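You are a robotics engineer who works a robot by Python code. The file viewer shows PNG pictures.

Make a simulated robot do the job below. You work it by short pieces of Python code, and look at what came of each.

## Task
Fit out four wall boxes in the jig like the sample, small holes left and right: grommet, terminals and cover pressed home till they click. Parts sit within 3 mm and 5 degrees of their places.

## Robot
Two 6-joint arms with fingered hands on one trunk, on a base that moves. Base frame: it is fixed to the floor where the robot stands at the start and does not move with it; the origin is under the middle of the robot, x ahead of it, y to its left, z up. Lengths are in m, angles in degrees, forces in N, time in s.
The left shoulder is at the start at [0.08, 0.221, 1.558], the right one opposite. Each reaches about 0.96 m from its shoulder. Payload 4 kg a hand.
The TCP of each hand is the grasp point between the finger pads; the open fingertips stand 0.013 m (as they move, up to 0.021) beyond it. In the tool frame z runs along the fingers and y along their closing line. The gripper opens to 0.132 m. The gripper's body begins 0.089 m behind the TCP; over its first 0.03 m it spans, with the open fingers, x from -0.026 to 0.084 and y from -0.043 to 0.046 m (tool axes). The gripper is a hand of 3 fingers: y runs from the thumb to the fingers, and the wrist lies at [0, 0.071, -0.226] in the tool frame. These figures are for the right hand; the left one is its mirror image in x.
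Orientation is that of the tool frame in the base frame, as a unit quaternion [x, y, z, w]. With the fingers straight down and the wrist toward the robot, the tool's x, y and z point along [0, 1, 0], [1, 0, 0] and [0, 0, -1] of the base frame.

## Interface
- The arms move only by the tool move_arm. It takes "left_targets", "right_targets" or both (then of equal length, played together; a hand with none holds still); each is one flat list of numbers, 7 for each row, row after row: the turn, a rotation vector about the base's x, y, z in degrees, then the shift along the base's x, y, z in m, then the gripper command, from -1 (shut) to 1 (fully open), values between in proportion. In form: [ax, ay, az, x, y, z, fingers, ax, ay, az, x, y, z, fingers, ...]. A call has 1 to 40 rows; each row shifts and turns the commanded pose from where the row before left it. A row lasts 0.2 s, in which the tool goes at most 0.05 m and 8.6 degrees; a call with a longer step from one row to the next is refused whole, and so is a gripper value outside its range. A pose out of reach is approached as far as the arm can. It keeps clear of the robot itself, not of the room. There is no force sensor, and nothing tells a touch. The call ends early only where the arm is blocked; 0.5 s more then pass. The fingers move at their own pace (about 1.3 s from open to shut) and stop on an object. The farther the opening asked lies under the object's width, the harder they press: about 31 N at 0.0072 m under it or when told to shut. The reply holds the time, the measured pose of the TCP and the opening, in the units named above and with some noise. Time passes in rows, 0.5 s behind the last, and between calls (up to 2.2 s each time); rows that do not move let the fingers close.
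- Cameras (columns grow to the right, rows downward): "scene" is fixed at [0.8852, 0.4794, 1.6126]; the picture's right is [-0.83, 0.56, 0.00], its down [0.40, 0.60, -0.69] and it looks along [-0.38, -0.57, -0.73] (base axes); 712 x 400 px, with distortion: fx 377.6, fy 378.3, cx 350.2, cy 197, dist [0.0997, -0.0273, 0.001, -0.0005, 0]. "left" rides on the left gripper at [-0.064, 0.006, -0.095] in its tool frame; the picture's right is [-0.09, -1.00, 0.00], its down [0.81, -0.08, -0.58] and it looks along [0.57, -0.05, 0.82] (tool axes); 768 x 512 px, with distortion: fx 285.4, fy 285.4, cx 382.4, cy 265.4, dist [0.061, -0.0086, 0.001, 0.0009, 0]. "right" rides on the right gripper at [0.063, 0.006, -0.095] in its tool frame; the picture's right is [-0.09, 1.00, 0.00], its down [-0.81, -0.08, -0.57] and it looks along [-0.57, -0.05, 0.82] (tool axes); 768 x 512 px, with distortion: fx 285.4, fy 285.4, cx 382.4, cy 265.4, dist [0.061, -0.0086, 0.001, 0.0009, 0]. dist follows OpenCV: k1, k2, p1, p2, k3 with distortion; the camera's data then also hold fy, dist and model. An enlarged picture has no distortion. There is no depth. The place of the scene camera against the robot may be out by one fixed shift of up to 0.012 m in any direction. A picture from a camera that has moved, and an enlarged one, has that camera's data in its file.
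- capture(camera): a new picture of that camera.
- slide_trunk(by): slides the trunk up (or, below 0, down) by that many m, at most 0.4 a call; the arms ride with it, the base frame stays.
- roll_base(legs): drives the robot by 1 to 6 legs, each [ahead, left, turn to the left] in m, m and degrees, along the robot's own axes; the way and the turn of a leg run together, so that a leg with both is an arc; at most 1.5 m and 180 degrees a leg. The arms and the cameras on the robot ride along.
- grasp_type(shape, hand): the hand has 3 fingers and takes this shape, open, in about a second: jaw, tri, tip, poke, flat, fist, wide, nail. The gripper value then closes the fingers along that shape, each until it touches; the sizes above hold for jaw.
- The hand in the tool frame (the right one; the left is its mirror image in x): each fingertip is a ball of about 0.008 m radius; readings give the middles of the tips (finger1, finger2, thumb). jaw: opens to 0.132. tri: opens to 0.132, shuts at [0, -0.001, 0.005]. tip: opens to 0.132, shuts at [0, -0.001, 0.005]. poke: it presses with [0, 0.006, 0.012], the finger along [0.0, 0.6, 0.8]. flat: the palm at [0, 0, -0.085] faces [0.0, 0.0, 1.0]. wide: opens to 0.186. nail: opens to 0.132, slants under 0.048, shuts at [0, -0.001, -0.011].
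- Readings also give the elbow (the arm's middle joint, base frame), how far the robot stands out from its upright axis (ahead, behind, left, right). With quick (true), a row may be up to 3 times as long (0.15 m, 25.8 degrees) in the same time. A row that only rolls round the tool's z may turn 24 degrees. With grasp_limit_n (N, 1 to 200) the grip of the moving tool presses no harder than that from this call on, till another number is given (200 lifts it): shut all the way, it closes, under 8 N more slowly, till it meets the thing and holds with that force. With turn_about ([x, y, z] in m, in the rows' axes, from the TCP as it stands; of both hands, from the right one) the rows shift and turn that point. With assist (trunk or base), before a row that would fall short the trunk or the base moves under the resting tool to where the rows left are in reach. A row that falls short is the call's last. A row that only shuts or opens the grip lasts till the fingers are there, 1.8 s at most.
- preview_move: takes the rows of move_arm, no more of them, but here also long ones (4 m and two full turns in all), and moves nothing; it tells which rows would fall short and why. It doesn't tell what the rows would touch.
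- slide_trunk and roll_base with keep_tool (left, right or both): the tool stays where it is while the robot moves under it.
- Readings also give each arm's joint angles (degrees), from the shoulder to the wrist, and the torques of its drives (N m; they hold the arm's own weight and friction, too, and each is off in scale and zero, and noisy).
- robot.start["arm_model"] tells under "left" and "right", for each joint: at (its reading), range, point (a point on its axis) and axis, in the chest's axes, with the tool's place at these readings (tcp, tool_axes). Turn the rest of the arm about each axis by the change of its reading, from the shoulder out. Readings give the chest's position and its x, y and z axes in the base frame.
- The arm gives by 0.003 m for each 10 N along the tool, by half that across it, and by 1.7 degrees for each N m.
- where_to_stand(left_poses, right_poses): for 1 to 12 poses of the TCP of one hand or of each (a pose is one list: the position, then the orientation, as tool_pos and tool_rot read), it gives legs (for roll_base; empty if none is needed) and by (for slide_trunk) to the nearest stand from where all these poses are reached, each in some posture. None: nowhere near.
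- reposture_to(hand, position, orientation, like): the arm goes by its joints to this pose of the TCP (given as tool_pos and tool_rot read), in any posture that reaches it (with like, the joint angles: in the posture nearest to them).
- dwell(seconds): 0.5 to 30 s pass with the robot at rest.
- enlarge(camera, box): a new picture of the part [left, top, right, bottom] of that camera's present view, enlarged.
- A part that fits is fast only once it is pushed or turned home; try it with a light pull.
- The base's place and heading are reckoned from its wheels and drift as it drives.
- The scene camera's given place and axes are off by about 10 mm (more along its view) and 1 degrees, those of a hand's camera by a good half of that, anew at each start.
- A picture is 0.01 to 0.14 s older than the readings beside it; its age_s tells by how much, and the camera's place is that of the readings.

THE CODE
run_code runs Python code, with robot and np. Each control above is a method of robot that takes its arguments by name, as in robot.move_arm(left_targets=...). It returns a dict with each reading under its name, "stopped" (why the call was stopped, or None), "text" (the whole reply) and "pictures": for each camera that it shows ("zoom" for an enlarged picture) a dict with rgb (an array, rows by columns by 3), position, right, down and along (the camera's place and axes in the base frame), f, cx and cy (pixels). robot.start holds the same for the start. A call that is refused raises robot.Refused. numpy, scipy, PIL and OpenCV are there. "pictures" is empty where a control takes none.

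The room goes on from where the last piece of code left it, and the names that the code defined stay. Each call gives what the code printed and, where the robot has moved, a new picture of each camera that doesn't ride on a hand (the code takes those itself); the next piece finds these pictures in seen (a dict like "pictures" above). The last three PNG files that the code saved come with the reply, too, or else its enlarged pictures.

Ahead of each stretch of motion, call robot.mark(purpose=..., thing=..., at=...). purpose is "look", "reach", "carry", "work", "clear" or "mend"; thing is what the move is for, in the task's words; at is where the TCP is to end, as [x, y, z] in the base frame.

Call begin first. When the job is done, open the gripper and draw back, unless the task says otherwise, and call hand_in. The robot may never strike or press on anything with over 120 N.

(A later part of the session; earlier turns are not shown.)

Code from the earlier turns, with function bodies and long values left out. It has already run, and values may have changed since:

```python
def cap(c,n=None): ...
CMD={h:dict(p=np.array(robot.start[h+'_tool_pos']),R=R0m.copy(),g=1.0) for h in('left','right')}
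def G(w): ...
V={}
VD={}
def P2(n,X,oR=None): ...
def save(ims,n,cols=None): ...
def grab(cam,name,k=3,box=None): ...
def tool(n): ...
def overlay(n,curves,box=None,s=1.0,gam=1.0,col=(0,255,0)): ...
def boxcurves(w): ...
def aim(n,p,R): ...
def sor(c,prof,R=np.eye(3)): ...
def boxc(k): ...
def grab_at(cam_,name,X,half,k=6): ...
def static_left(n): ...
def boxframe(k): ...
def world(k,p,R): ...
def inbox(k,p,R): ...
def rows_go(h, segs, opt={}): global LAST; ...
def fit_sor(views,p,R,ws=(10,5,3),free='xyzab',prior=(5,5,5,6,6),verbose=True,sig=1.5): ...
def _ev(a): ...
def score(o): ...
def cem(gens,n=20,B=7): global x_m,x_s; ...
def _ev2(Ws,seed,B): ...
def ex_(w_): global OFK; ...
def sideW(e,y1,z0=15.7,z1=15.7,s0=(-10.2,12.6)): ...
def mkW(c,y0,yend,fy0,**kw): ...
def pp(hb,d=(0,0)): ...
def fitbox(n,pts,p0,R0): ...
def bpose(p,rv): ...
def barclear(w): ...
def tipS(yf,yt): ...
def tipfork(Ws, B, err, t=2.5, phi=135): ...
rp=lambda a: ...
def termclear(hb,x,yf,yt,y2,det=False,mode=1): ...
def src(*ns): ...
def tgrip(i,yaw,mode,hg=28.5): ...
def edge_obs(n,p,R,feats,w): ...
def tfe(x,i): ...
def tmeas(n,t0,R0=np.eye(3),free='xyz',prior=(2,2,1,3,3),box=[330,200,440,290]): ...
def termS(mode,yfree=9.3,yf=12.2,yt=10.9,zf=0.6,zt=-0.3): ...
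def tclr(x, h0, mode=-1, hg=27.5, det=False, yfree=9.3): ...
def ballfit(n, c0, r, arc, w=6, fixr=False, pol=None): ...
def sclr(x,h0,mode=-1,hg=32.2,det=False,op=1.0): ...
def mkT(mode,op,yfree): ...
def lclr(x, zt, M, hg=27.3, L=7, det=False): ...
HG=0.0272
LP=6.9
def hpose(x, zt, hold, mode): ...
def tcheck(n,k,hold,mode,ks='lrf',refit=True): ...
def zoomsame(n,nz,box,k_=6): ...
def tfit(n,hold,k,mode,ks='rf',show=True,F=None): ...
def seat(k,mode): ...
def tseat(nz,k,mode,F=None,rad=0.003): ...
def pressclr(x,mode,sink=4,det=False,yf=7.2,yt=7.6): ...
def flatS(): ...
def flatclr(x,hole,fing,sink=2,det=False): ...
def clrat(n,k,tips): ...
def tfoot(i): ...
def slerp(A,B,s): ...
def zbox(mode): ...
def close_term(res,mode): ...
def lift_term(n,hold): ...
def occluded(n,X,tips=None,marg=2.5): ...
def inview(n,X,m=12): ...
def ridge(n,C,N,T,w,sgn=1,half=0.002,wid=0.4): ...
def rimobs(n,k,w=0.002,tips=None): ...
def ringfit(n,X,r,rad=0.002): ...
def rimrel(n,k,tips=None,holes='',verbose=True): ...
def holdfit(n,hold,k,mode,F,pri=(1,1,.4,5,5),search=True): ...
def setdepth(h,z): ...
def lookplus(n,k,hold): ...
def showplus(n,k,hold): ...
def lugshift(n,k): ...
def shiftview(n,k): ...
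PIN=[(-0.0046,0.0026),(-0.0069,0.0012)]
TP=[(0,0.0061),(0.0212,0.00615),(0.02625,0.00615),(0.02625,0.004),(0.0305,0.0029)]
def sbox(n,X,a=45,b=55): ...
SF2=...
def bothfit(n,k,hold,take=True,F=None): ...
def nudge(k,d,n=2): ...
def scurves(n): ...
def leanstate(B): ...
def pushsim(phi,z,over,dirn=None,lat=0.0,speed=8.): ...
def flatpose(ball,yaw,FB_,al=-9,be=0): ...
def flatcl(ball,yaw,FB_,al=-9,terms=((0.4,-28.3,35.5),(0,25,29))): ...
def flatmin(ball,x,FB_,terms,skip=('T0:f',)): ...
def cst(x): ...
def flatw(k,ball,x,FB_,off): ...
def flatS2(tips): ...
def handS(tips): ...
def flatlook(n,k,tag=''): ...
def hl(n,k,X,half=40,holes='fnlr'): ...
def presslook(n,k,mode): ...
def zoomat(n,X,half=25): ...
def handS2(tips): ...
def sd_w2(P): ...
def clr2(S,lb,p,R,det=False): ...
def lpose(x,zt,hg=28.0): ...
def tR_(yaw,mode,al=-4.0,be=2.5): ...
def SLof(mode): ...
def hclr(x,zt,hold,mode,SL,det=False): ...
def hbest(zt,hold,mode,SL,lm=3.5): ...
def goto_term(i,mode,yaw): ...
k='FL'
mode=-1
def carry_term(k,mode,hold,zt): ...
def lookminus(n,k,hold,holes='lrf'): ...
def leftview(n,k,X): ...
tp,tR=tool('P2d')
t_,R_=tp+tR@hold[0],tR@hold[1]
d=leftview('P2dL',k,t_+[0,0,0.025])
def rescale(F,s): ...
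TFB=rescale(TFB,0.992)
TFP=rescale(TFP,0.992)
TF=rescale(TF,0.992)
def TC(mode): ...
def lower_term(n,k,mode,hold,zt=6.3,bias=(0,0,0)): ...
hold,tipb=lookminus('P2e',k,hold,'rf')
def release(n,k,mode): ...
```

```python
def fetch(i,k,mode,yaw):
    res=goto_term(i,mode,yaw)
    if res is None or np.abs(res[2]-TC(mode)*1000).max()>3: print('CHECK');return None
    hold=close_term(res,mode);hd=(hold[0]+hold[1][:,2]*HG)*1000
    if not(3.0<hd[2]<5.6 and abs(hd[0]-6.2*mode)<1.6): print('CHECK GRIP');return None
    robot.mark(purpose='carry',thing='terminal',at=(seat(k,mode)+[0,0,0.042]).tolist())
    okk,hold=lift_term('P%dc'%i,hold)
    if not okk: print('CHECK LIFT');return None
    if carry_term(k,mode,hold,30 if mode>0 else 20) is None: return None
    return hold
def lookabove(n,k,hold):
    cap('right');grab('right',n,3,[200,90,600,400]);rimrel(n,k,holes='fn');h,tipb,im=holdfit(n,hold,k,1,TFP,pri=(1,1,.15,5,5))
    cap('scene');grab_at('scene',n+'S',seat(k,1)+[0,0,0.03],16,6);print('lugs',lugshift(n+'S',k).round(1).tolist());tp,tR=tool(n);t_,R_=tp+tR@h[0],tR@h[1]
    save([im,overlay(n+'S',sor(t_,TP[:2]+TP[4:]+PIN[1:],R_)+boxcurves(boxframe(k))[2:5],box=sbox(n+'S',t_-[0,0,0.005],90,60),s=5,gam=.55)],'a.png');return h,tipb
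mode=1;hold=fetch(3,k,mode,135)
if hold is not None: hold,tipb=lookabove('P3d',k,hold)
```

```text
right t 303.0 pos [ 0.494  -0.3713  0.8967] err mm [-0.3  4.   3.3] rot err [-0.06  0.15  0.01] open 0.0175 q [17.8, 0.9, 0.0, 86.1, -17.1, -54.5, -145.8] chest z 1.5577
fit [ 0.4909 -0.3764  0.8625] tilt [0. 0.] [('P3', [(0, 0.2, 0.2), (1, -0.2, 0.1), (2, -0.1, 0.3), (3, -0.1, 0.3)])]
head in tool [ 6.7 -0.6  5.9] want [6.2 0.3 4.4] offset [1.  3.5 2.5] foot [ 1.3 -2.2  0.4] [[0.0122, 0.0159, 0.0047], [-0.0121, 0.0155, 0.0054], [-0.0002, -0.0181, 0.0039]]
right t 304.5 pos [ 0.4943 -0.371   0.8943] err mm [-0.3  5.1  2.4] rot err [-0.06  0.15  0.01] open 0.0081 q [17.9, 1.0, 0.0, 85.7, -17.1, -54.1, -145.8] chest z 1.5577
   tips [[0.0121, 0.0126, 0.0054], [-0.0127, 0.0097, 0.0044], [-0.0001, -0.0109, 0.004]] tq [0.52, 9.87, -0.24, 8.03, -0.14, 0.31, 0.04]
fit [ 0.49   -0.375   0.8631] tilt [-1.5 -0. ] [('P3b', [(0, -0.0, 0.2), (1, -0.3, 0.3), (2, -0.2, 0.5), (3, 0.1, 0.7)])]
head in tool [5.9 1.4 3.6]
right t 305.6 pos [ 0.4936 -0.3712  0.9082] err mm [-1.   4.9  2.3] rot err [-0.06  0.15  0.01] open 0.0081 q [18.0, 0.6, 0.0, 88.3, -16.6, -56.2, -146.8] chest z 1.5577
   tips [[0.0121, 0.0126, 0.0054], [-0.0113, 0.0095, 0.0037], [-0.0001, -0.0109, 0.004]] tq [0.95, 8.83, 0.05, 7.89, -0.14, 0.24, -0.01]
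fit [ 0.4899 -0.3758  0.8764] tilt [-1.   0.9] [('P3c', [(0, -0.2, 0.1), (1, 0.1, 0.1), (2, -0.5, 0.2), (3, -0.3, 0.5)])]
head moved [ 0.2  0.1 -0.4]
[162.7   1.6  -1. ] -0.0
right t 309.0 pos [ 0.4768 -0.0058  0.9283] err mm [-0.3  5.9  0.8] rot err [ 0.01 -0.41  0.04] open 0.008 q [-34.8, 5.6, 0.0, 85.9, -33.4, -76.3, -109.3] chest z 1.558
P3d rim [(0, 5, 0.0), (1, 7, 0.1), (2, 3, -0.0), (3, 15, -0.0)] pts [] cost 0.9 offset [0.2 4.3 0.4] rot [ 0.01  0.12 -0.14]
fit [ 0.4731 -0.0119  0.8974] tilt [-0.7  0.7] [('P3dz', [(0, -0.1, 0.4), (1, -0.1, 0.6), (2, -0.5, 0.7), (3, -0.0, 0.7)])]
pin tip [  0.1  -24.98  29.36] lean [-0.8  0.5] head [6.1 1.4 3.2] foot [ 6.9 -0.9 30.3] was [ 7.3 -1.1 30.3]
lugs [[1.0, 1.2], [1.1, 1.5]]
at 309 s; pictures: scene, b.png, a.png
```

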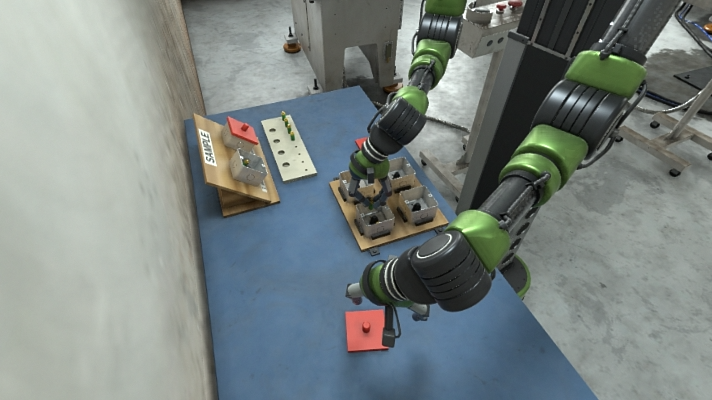

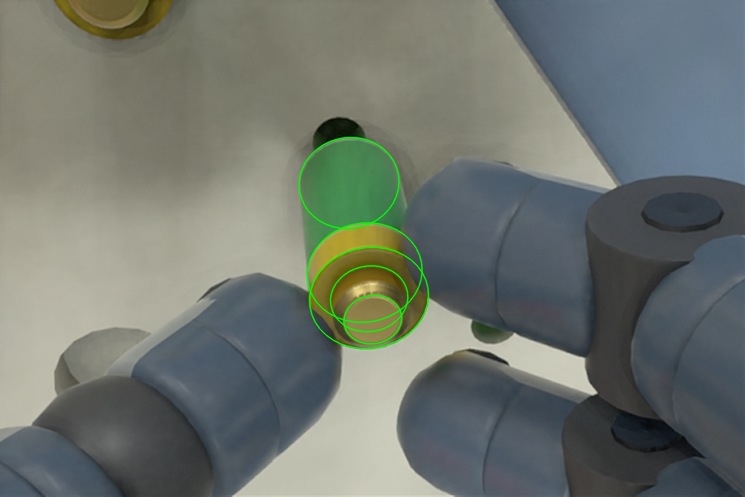

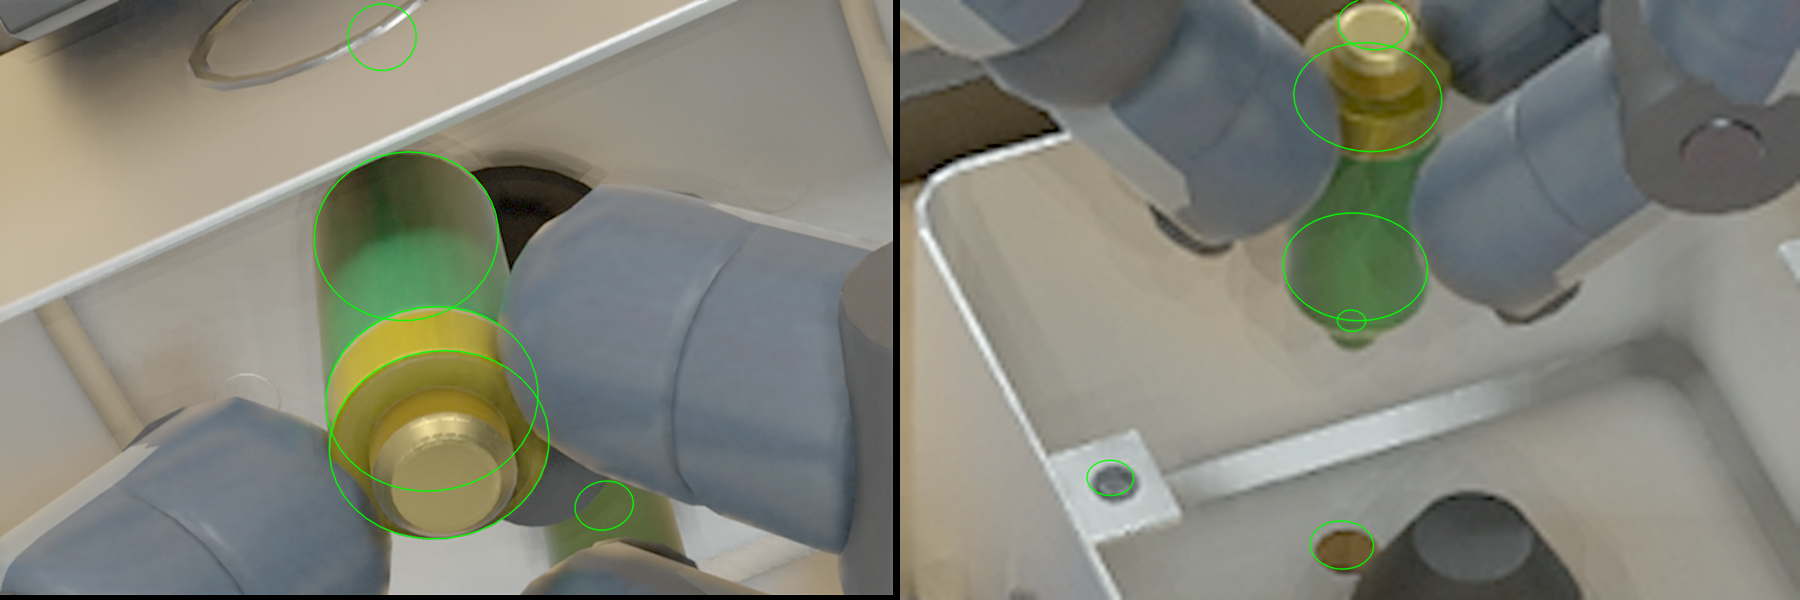

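```python
n='P3d';shiftview(n+'S',k);tp,tR=tool(n);t_,R_=tp+tR@hold[0],tR@hold[1]
d=leftview(n+'L',k,t_+[0,0,0.02]);dd=d.mean(0) if np.abs(d[0]-d[1]).max()<2 else d[0];V[n+'L']['cx']+=dd[0];V[n+'L']['cy']+=dd[1]
t2,R2=fit_sor({n+'z':TFP,n+'S':SF2[:2]},t_,R_,ws=(12,8,4),prior=(2,2,2,5,5));print('joint tip',inbox(k,t2-R2[:,2]*LP/1000,R2)[0].round(2),'lean',np.degrees(inbox(k,t2,R2)[1][:2,2]).round(1),'head',(tR.T@(t2+R2@[0,0,HG]-tp)*1000).round(1))
save([np.ascontiguousarray(overlay(n+'L',sor(t_,TP[:3]+TP[4:],R_)+boxcurves(boxframe(k))[3:6],box=sbox(n+'L',t_+[0,0,.02],110,90),s=4,gam=.6)[::-1,::-1]),overlay(n+'S',sor(t2,TP[:2]+TP[4:]+PIN[1:],R2)+boxcurves(boxframe(k))[2:5],box=sbox(n+'S',t_+[0,0,0.005],50,55),s=7,gam=.55)],'a.png')
```

```text
lugs [[-0.7, -3.1], [-0.2, -2.9]]
fit [ 0.4732 -0.0118  0.8972] tilt [-0.8  0.6] [('P3dz', [(0, -0.5, 0.5), (1, -0.2, 0.9), (2, -1.0, 1.3), (3, 0.1, 1.9)]), ('P3dS', [(0, -0.5, 0.5), (1, 0.3, 0.1)])]
joint tip [  0.14 -24.79  29.13] lean [-0.9  0.4] head [6.  1.4 3.4]
at 309 s; pictures: a.png
```

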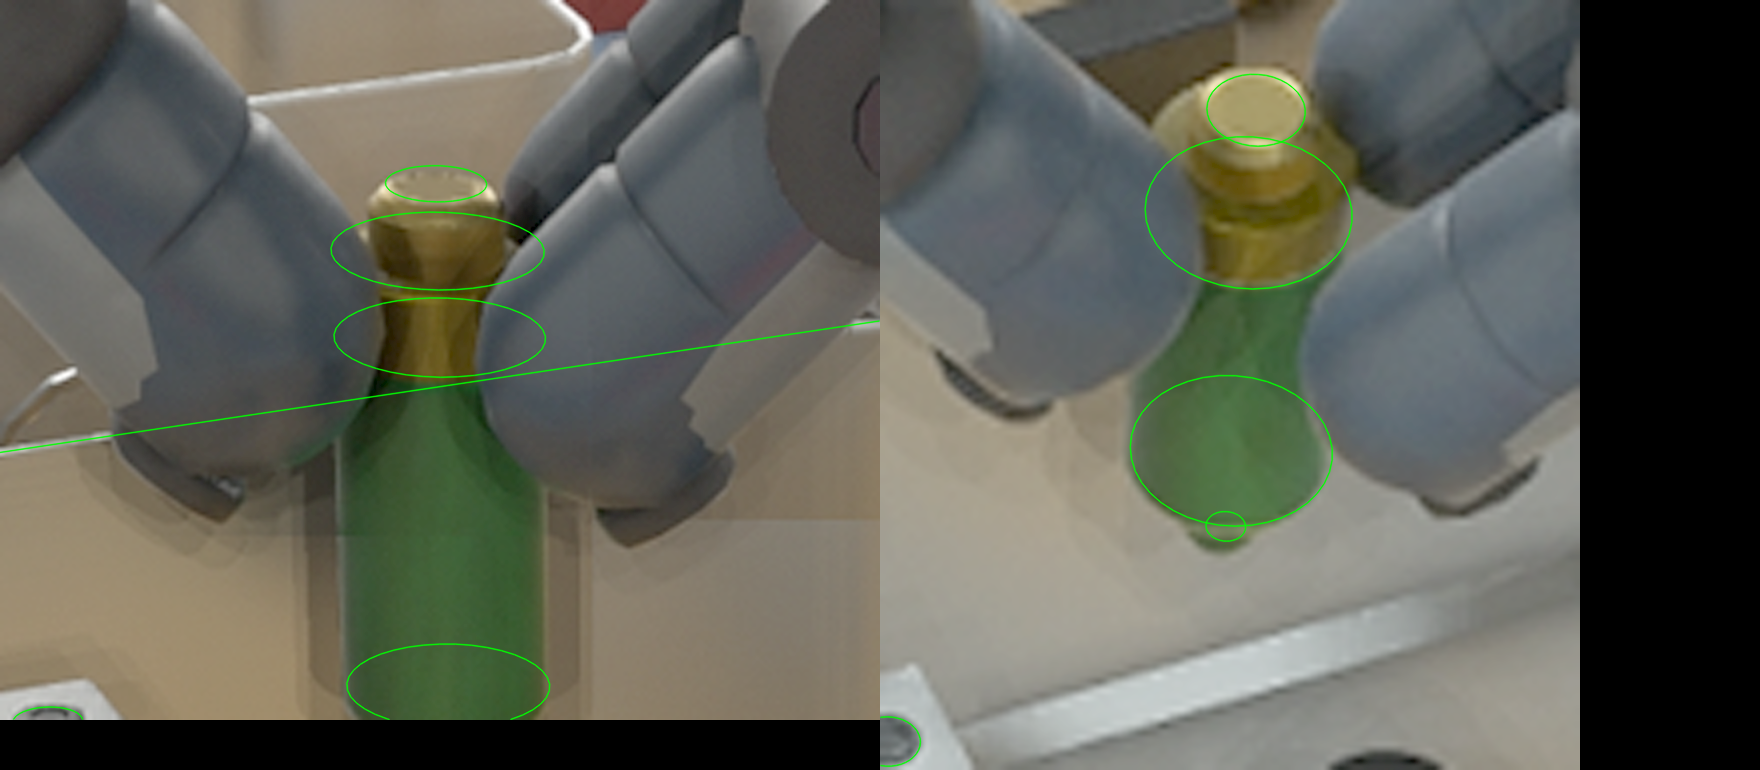

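```python
hold=(tR.T@(t2-tp),tR.T@R2)
def SLhold(hold,mode):
    y=(hold[0]+hold[1][:,2]*HG)[1]*1000;a,b=y+11.3,10.2
    return handS2([[12,a if mode>0 else b,4.6],[-12,b if mode>0 else a,4.6],[0,y-12.0,3.6]])
def lower_term(n,k,mode,hold,bias=(-0.5,0,0),need=0.9):
    SL=SLhold(hold,mode)
    for zt in(6.0,6.5,7,7.5,8,8.5):
        xb,v=hbest(zt,hold,mode,SL)
        if v>=need: break
    print('zt',zt,xb.round(1),round(v,1),hclr(xb,zt,hold,mode,SL,True))
    p_,R_=hpose(xb,zt,hold,mode);p,R=aim(n,*world(k,p_+np.array(bias),R_));robot.mark(purpose='carry',thing='terminal',at=p.tolist());c=CMD['right']
    rows_go('right',[(p+[0,0,0.003],R,None,int(np.ceil((c['p'][2]-p[2]-0.003)/0.009))),(p,None,None,1)]);return xb
xb=lower_term('P3d',k,mode,hold);h2,tipb=bothfit('P3e',k,hold);print(clr2(*SLhold(hold,mode),*inbox(k,*tool('P3e')),det=2))
```

```text
zt 8 [161.1   2.4  -0. ] 0.9 {'w:f0': 0.9, 'w:f1': 1.5, 'w:t0': 1.2, 'w:t1': 0.9, 'g:gn': 0.9}
right t 310.4 pos [ 0.4766 -0.0052  0.9077] err mm [-0.8  5.5  1.6] rot err [-0.29 -0.17  0.06] open 0.008 q [-35.2, 7.6, 0.0, 80.1, -34.7, -75.7, -107.1] chest z 1.558
   tips [[0.0121, 0.0126, 0.0054], [-0.0113, 0.0095, 0.0037], [-0.0001, -0.0109, 0.004]] tq [0.98, 12.29, 0.05, 7.1, -0.45, 0.11, 0.08]
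P3e rim [(0, 6, 0.1), (1, 9, -0.1), (2, 1, 0.0), (3, 12, -0.0)] pts [] cost 0.3 offset [-0.   3.5  1. ] rot [ 0.02  0.05 -0.07]
lugs px [[1.0, 1.2], [1.1, 1.4]]
pin tip if hold unchanged [ -0.41 -25.95   8.67]
fit [ 0.4734 -0.0118  0.8775] tilt [-1.7  0.4] [('P3ez', [(0, 3.2, 1.9), (1, -1.0, 1.3)]), ('P3eS', [(0, 0.3, 0.4), (1, -1.1, 0.2), (2, -0.5, 0.9)])]
pin tip [  0.44 -24.71   9.49] lean [-1.7 -0. ] head [6.3 1.5 2.6]
{'w:f0': -0.0, 'w:f1': 1.5, 'w:t0': 0.6, 'w:t1': 0.8, 'g:gn': 1.5}
at 310 s; pictures: scene, a.png
```

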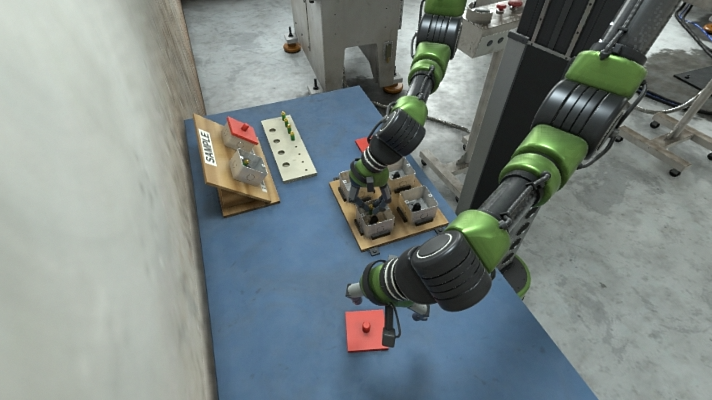

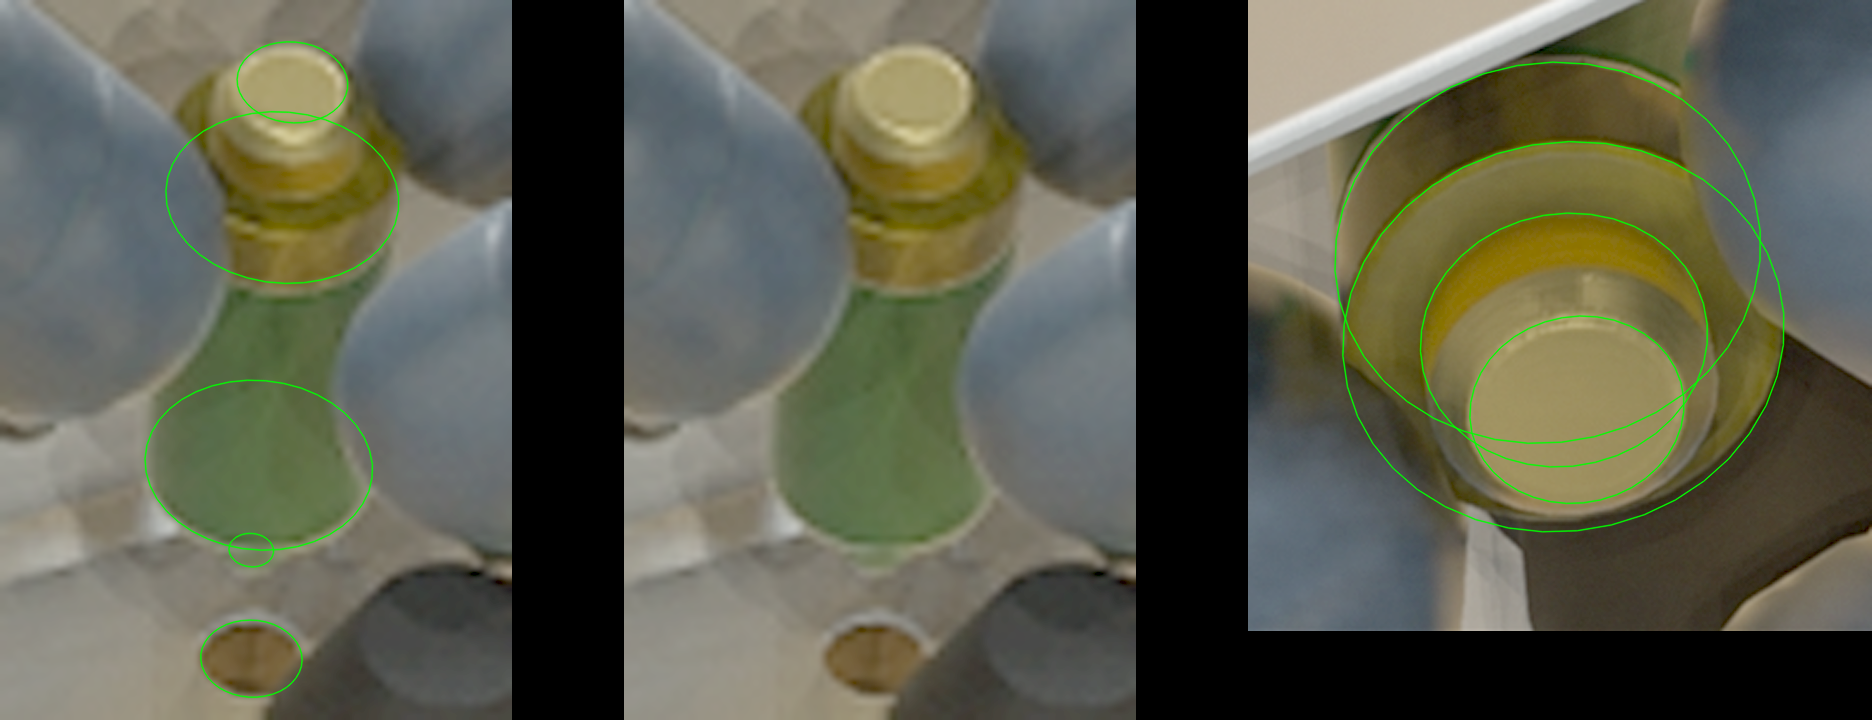

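```python
def cmphold(n0,n,k,hold):
    ims=[]
    for m_ in(n0,n):
        tp,tR=tool(m_);t_,R_=tp+tR@hold[0],tR@hold[1];V[m_+'z'].pop('_R',None);VD[m_+'z']=VD[m_].copy();u=P2(m_+'z',t_+R_[:,2]*0.026).astype(int)
        ims.append(overlay(m_+'z',sor(t_,TP[1:],R_),box=np.array([u[0]-120,u[1]-130,u[0]+120,u[1]+130]),s=2.3,gam=.5))
    ims.append(overlay(n+'S',sor(t_,TP[:2]+TP[4:]+PIN[1:],R_)+boxcurves(boxframe(k))[2:3],box=sbox(n+'S',t_+[0,0,.008],32,45),s=6.6,gam=.5));save(ims,'a.png')
cmphold('P3d','P3e',k,hold)
tp,tR=tool('P3e');t_,R_=tp+tR@hold[0],tR@hold[1];d=leftview('P3eL',k,t_+[0,0,0.02]);dd=d.mean(0) if np.abs(d[0]-d[1]).max()<2 else d[0];V['P3eL']['cx']+=dd[0];V['P3eL']['cy']+=dd[1]
save(np.ascontiguousarray(overlay('P3eL',sor(t_,TP[1:3]+TP[4:],R_)+boxcurves(boxframe(k))[3:6],box=sbox('P3eL',t_+[0,0,.025],170,80),s=4,gam=.6)[::-1,::-1]),'b.png')
```

```text
lugs [[-0.7, -3.5], [-0.2, -3.3]]
at 310 s; pictures: a.png, b.png
```

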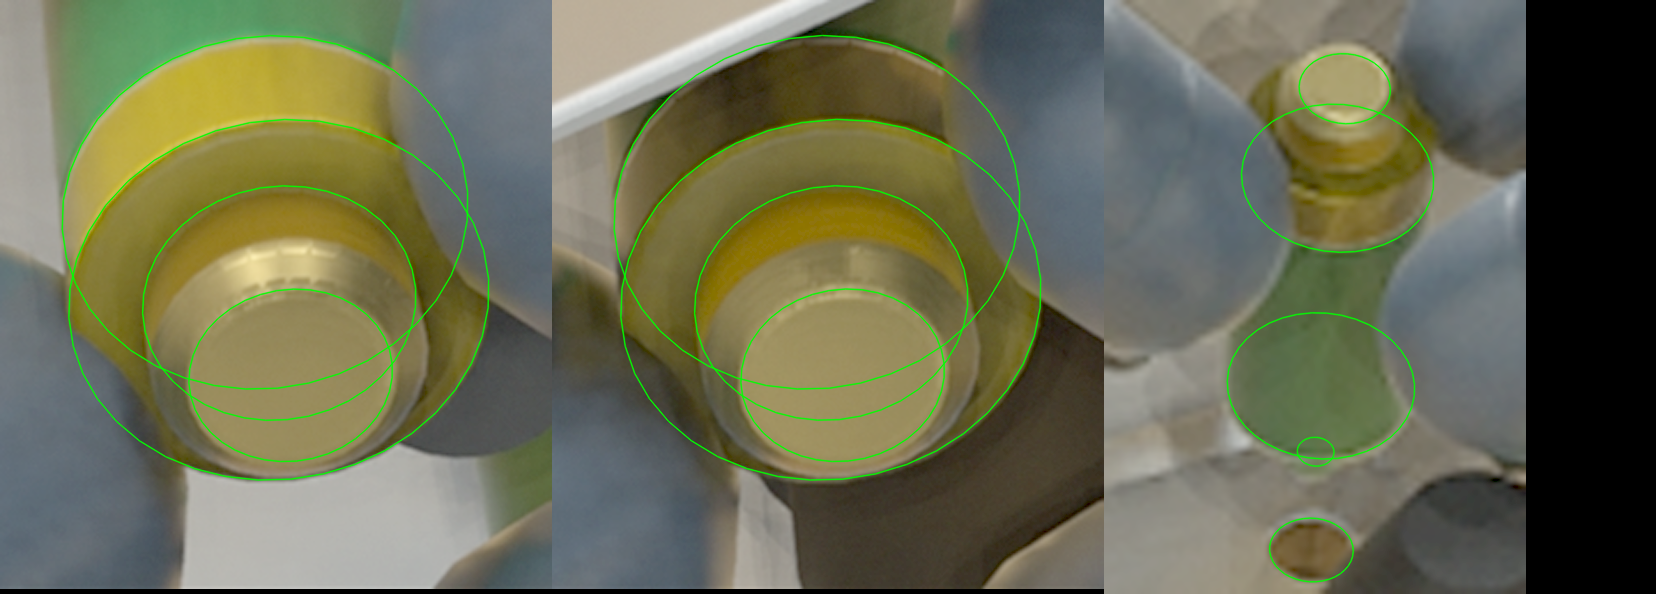

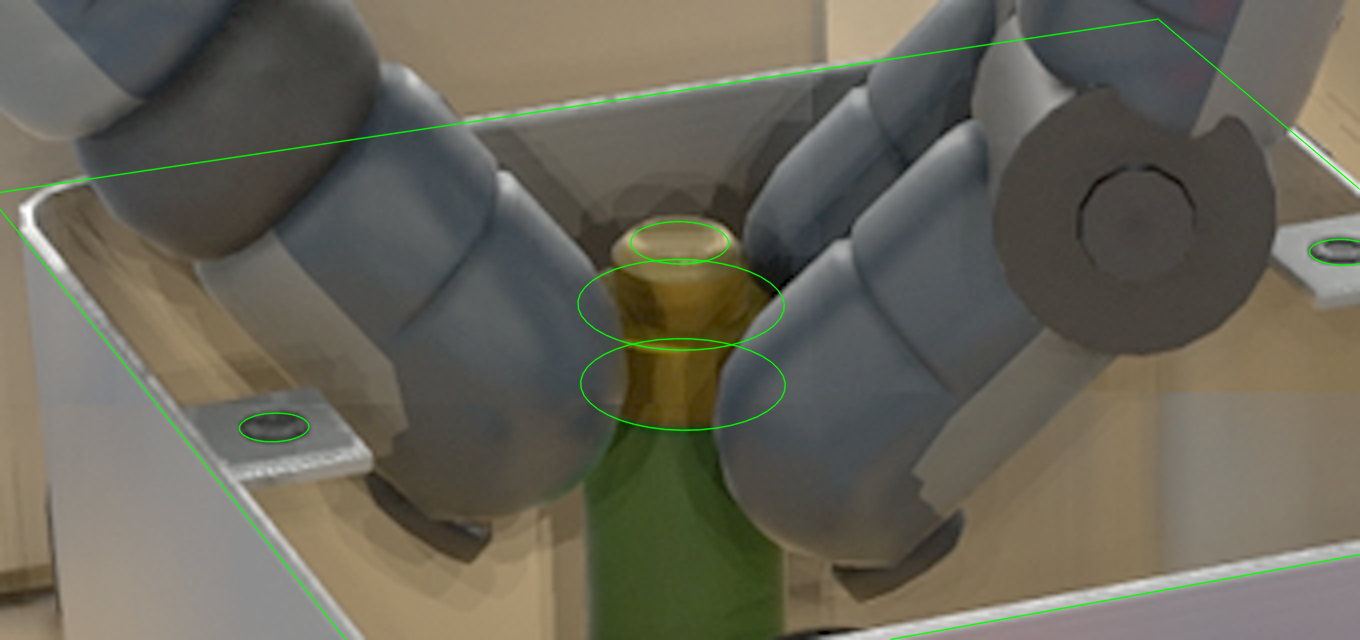

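```python
def plusnow(n0,n,k,hold):
    cap('right');grab('right',n,3,[200,90,600,400]);rimrel(n,k,holes='f');zoomsame(n,n+'z',zbox(1));cap('scene');grab_at('scene',n+'S',seat(k,1)+[0,0,0.03],16,6)
    d=lugshift(n+'S',k);print('lugs px',d.round(1).tolist());d=d.mean(0) if np.abs(d[0]-d[1]).max()<1.2 else d[0];V[n+'S']['cx']+=d[0];V[n+'S']['cy']+=d[1]
    tp,tR=tool(n);t_,R_=tp+tR@hold[0],tR@hold[1];tipb=inbox(k,t_-R_[:,2]*LP/1000,R_)[0]
    print('pin tip',tipb.round(2),'lean',np.degrees(inbox(k,t_,R_)[1][:2,2]).round(1),clr2(*SLhold(hold,1),*inbox(k,tp,tR),det=2));cmphold(n0,n,k,hold);return tipb
nudge(k,(0.5,1.0,-1.0),1);tipb=plusnow('P3d','P3f',k,hold)
```

```text
right t 310.9 pos [ 0.4767 -0.0055  0.9067] err mm [-1.4  4.3  1.6] rot err [-0.29 -0.17  0.06] open 0.008 q [-35.3, 7.7, 0.0, 79.8, -34.7, -75.6, -106.9] chest z 1.558
   tips [[0.0121, 0.0126, 0.0054], [-0.0113, 0.0095, 0.0037], [-0.0001, -0.0109, 0.004]] tq [0.16, 12.41, 0.03, 7.26, -0.47, 0.09, 0.09]
P3f rim [(0, 6, 0.3), (1, 9, -0.6), (2, 1, -0.1), (3, 15, -0.0)] pts [[-0.2, -0.0]] cost 1.5 offset [-0.6  3.5  1.3] rot [-0.01  0.15 -0.13]
lugs px [[1.0, 1.2], [1.4, 1.8]]
pin tip [ -0.61 -25.21   7.99] lean [0.  2.7] {'w:f0': 0.8, 'w:f1': 1.0, 'w:t0': 1.2, 'w:t1': 1.0, 'g:gn': 0.8}
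at 311 s; pictures: scene, a.png
```

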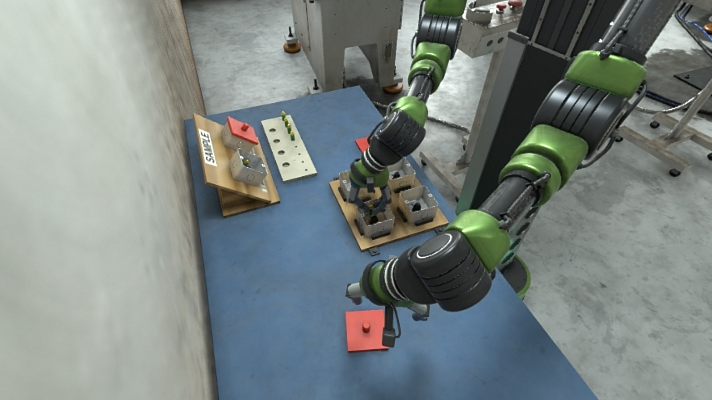

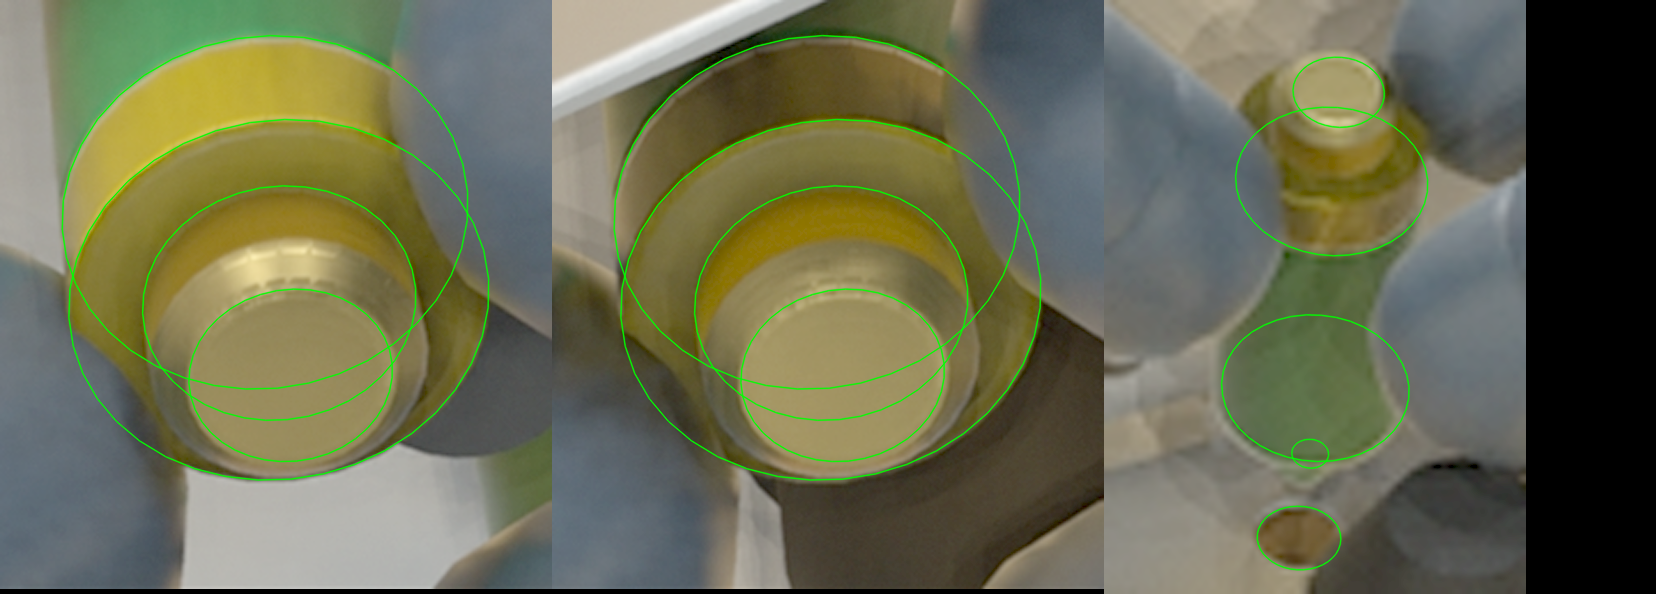

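```python
nudge(k,(0.9,0.0,-0.2),1);tipb=plusnow('P3d','P3g',k,hold)
```

```text
right t 311.5 pos [ 0.4778 -0.0037  0.9057] err mm [-1.2  6.3  0.8] rot err [-0.18 -0.37  0.05] open 0.008 q [-35.2, 7.9, 0.0, 79.3, -34.7, -75.4, -106.8] chest z 1.558
   tips [[0.0121, 0.0126, 0.0054], [-0.0113, 0.0095, 0.0037], [-0.0001, -0.0109, 0.004]] tq [0.99, 12.5, 0.08, 7.34, -0.53, 0.18, 0.09]
P3g rim [(0, 6, 0.1), (1, 9, -0.1), (2, 2, -0.1), (3, 15, 0.0)] pts [[-0.2, -0.0]] cost 2.3 offset [-0.5  4.3  0.9] rot [ 0.17  0.44 -0.71]
lugs px [[0.3, 1.7], [-0.3, 1.1]]
pin tip [  0.02 -24.27   7.37] lean [0.3 2.6] {'w:f0': 1.8, 'w:f1': 1.4, 'w:t0': 1.2, 'w:t1': 0.2, 'g:gn': 0.2}
at 312 s; pictures: scene, a.png
```

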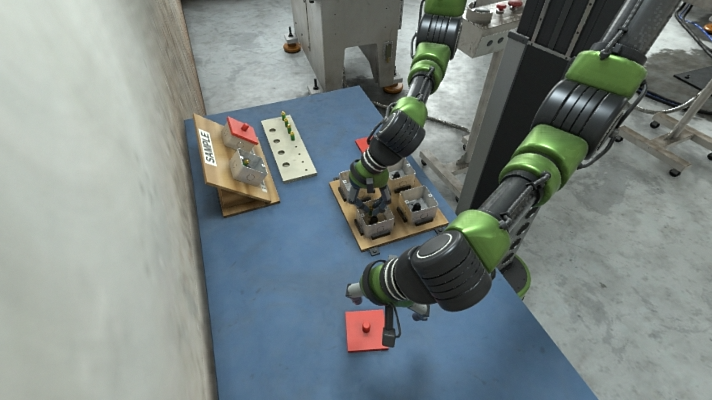

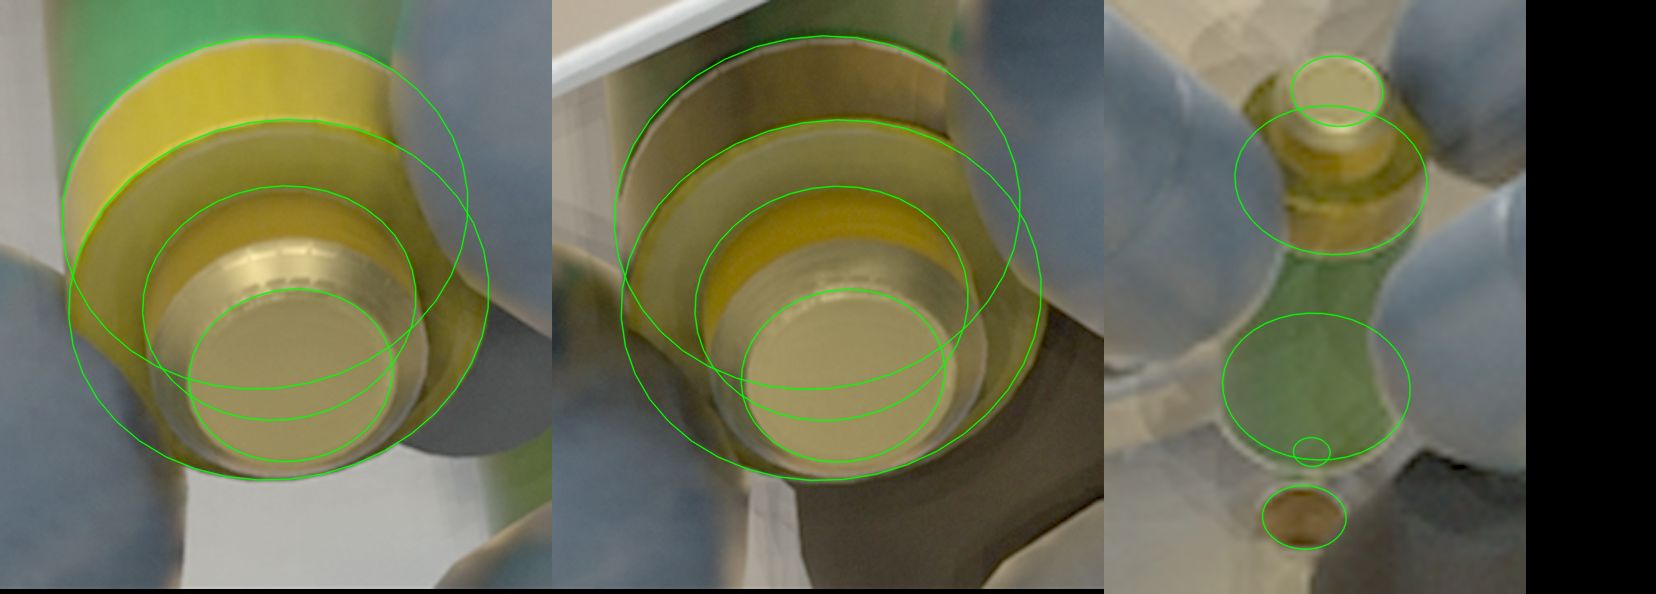

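```python
nudge(k,(-0.3,-1.0,0.3),1);tipb=plusnow('P3d','P3h',k,hold)
```

```text
right t 312.0 pos [ 0.48   -0.0046  0.9068] err mm [1.6 6.3 1.6] rot err [-0.18 -0.37  0.05] open 0.0075 q [-35.2, 7.9, 0.0, 79.5, -34.7, -75.4, -106.9] chest z 1.558
   tips [[0.0121, 0.0126, 0.0054], [-0.0117, 0.0097, 0.0045], [-0.0001, -0.0109, 0.004]] tq [1.15, 11.5, 0.19, 7.72, -0.35, -0.06, -0.01]
P3h rim [(0, 6, 0.0), (1, 9, -0.1), (2, 2, -0.1), (3, 15, 0.2)] pts [[-0.2, -0.1]] cost 2.6 offset [0.2 4.7 0.9] rot [ 0.1   0.38 -0.58]
lugs px [[0.3, 1.7], [-0.3, 1.1]]
pin tip [  0.33 -24.73   7.72] lean [0.2 2.6] {'w:f0': 1.3, 'w:f1': 1.8, 'w:t0': 1.2, 'w:t1': 0.3, 'g:gn': 0.6}
at 312 s; pictures: scene, a.png
```

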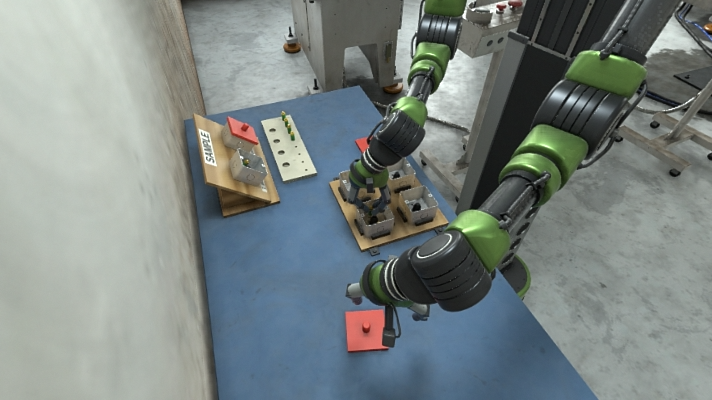

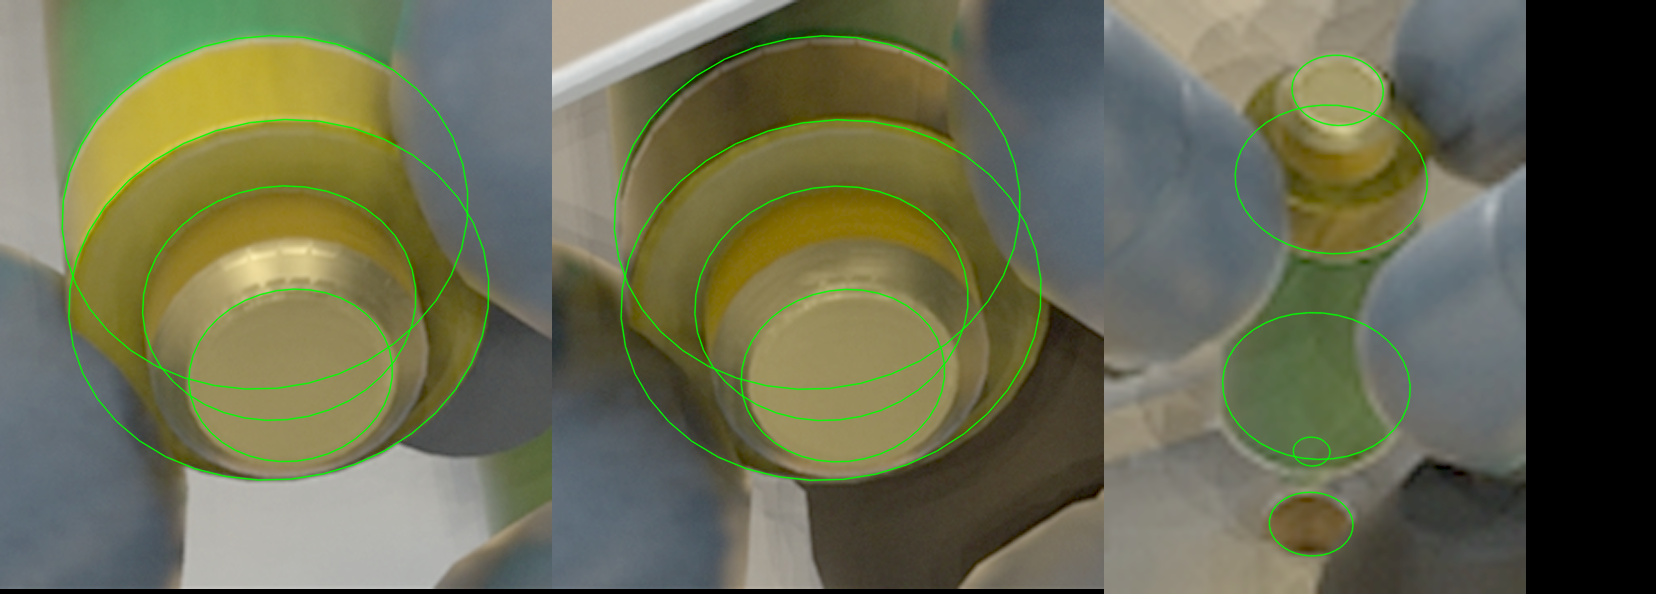

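```python
print(plusnow('P3h','P3i',k,hold))
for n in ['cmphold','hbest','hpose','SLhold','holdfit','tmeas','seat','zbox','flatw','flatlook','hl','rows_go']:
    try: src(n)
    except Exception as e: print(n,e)
```

```text
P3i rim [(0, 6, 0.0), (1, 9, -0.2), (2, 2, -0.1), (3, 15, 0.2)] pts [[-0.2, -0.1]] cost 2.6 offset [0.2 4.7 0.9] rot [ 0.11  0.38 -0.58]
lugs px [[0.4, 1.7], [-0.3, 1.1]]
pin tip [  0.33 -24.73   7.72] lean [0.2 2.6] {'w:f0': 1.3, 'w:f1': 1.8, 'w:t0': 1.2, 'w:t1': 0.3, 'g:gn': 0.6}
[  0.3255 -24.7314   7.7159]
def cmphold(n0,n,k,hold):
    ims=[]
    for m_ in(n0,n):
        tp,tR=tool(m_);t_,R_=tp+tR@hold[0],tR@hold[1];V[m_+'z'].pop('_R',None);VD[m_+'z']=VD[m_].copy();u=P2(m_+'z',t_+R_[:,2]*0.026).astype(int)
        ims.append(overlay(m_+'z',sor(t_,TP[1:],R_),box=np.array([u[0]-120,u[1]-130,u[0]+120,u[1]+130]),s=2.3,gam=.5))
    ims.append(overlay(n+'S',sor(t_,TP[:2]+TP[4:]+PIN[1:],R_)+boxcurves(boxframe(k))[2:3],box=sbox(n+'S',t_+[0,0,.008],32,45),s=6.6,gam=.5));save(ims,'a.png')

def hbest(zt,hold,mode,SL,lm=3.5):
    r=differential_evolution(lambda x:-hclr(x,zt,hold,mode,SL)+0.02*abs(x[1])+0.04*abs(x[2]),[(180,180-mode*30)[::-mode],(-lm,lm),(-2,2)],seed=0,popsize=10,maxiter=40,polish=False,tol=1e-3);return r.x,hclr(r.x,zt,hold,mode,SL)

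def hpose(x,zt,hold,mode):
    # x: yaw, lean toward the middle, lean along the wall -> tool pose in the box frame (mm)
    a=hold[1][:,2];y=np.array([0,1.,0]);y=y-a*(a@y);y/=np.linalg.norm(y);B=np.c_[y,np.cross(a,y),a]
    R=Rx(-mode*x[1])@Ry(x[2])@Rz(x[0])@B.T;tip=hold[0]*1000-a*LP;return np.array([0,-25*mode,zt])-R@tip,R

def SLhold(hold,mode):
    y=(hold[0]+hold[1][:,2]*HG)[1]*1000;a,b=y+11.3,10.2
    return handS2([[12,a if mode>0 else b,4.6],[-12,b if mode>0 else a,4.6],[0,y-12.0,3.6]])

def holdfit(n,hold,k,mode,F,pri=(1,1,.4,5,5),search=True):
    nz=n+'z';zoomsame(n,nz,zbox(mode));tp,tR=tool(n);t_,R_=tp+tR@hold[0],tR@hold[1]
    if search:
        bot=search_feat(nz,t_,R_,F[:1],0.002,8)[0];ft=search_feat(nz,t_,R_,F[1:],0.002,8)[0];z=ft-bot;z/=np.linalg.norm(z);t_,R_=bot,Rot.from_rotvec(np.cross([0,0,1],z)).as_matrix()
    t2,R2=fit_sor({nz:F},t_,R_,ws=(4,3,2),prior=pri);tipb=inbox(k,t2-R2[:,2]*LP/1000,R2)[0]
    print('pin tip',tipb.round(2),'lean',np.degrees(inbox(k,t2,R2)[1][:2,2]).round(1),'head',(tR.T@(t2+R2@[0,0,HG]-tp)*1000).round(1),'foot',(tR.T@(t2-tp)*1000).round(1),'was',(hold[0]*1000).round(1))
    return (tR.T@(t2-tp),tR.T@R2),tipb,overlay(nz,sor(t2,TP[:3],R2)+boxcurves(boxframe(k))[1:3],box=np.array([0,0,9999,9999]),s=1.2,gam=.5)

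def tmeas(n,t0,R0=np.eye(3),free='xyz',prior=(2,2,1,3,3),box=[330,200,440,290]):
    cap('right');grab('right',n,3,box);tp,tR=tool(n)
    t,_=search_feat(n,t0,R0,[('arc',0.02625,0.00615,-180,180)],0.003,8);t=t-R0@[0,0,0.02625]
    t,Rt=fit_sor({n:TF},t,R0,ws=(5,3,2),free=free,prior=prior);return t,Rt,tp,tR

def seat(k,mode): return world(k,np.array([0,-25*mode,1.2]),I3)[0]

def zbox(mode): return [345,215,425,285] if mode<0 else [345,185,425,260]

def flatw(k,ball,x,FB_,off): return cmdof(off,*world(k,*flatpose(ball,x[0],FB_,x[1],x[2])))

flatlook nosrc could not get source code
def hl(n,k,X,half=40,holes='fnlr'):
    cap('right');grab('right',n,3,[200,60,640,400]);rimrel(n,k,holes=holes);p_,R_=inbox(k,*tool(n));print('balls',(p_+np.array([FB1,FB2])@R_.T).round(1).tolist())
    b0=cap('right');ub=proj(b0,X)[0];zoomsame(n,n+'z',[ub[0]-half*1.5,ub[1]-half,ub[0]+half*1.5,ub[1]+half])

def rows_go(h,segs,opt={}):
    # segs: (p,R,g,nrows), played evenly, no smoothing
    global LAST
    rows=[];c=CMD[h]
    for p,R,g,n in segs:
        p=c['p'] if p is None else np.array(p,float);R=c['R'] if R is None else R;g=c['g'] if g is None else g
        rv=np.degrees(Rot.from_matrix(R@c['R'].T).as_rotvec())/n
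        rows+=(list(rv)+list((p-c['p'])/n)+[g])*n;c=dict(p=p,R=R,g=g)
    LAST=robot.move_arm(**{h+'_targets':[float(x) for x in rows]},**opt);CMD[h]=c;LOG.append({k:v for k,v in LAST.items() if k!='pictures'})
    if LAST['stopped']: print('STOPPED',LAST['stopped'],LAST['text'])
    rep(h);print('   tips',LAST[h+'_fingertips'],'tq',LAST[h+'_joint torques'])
at 312 s; pictures: a.png
```

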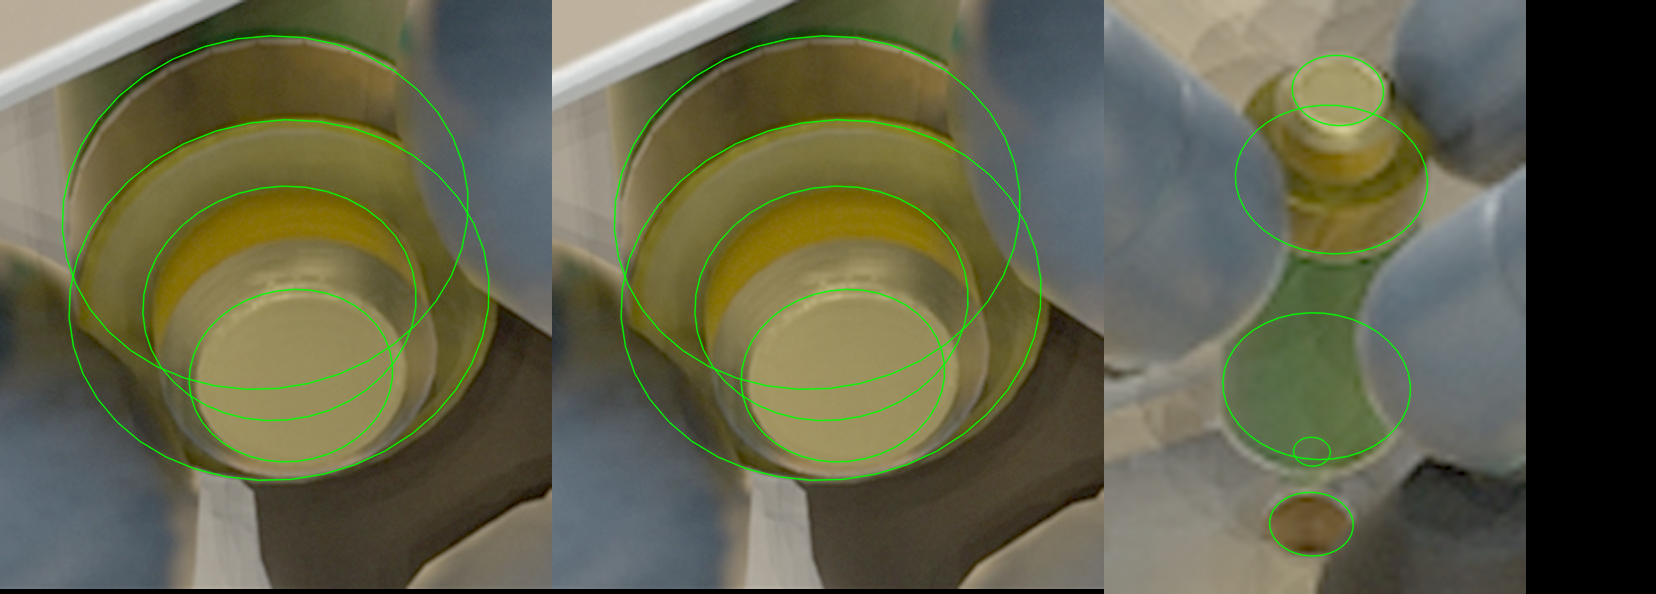

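```python
robot.mark(purpose='carry',thing='terminal',at=CMD['right']['p'].tolist())
nudge(k,(-0.3,-0.6,0),1)
print(plusnow('P3h','P3d',k,hold))
```

```text
right t 312.4 pos [ 0.4778 -0.0055  0.9077] err mm [-0.2  6.   2.5] rot err [-0.18 -0.37  0.05] open 0.0075 q [-35.2, 7.7, 0.0, 79.8, -34.7, -75.5, -107.0] chest z 1.558
   tips [[0.0121, 0.0126, 0.0054], [-0.0117, 0.0097, 0.0045], [-0.0001, -0.0109, 0.004]] tq [-0.21, 11.14, 0.17, 7.52, -0.45, -0.01, 0.06]
P3d rim [(0, 6, 0.0), (1, 9, 0.3), (2, 1, -0.1), (3, 13, -0.0)] pts [[-0.1, -0.1]] cost 1.5 offset [0.  4.6 1.3] rot [ 0.11  0.34 -0.57]
lugs px [[0.3, 1.7], [-0.5, 1.0]]
pin tip [ -0.15 -25.44   8.04] lean [0.3 2.6] {'w:f0': 0.6, 'w:f1': 1.7, 'w:t0': 0.7, 'w:t1': 0.5, 'g:gn': 0.9}
[ -0.1514 -25.4376   8.044 ]
at 312 s; pictures: scene, a.png
```

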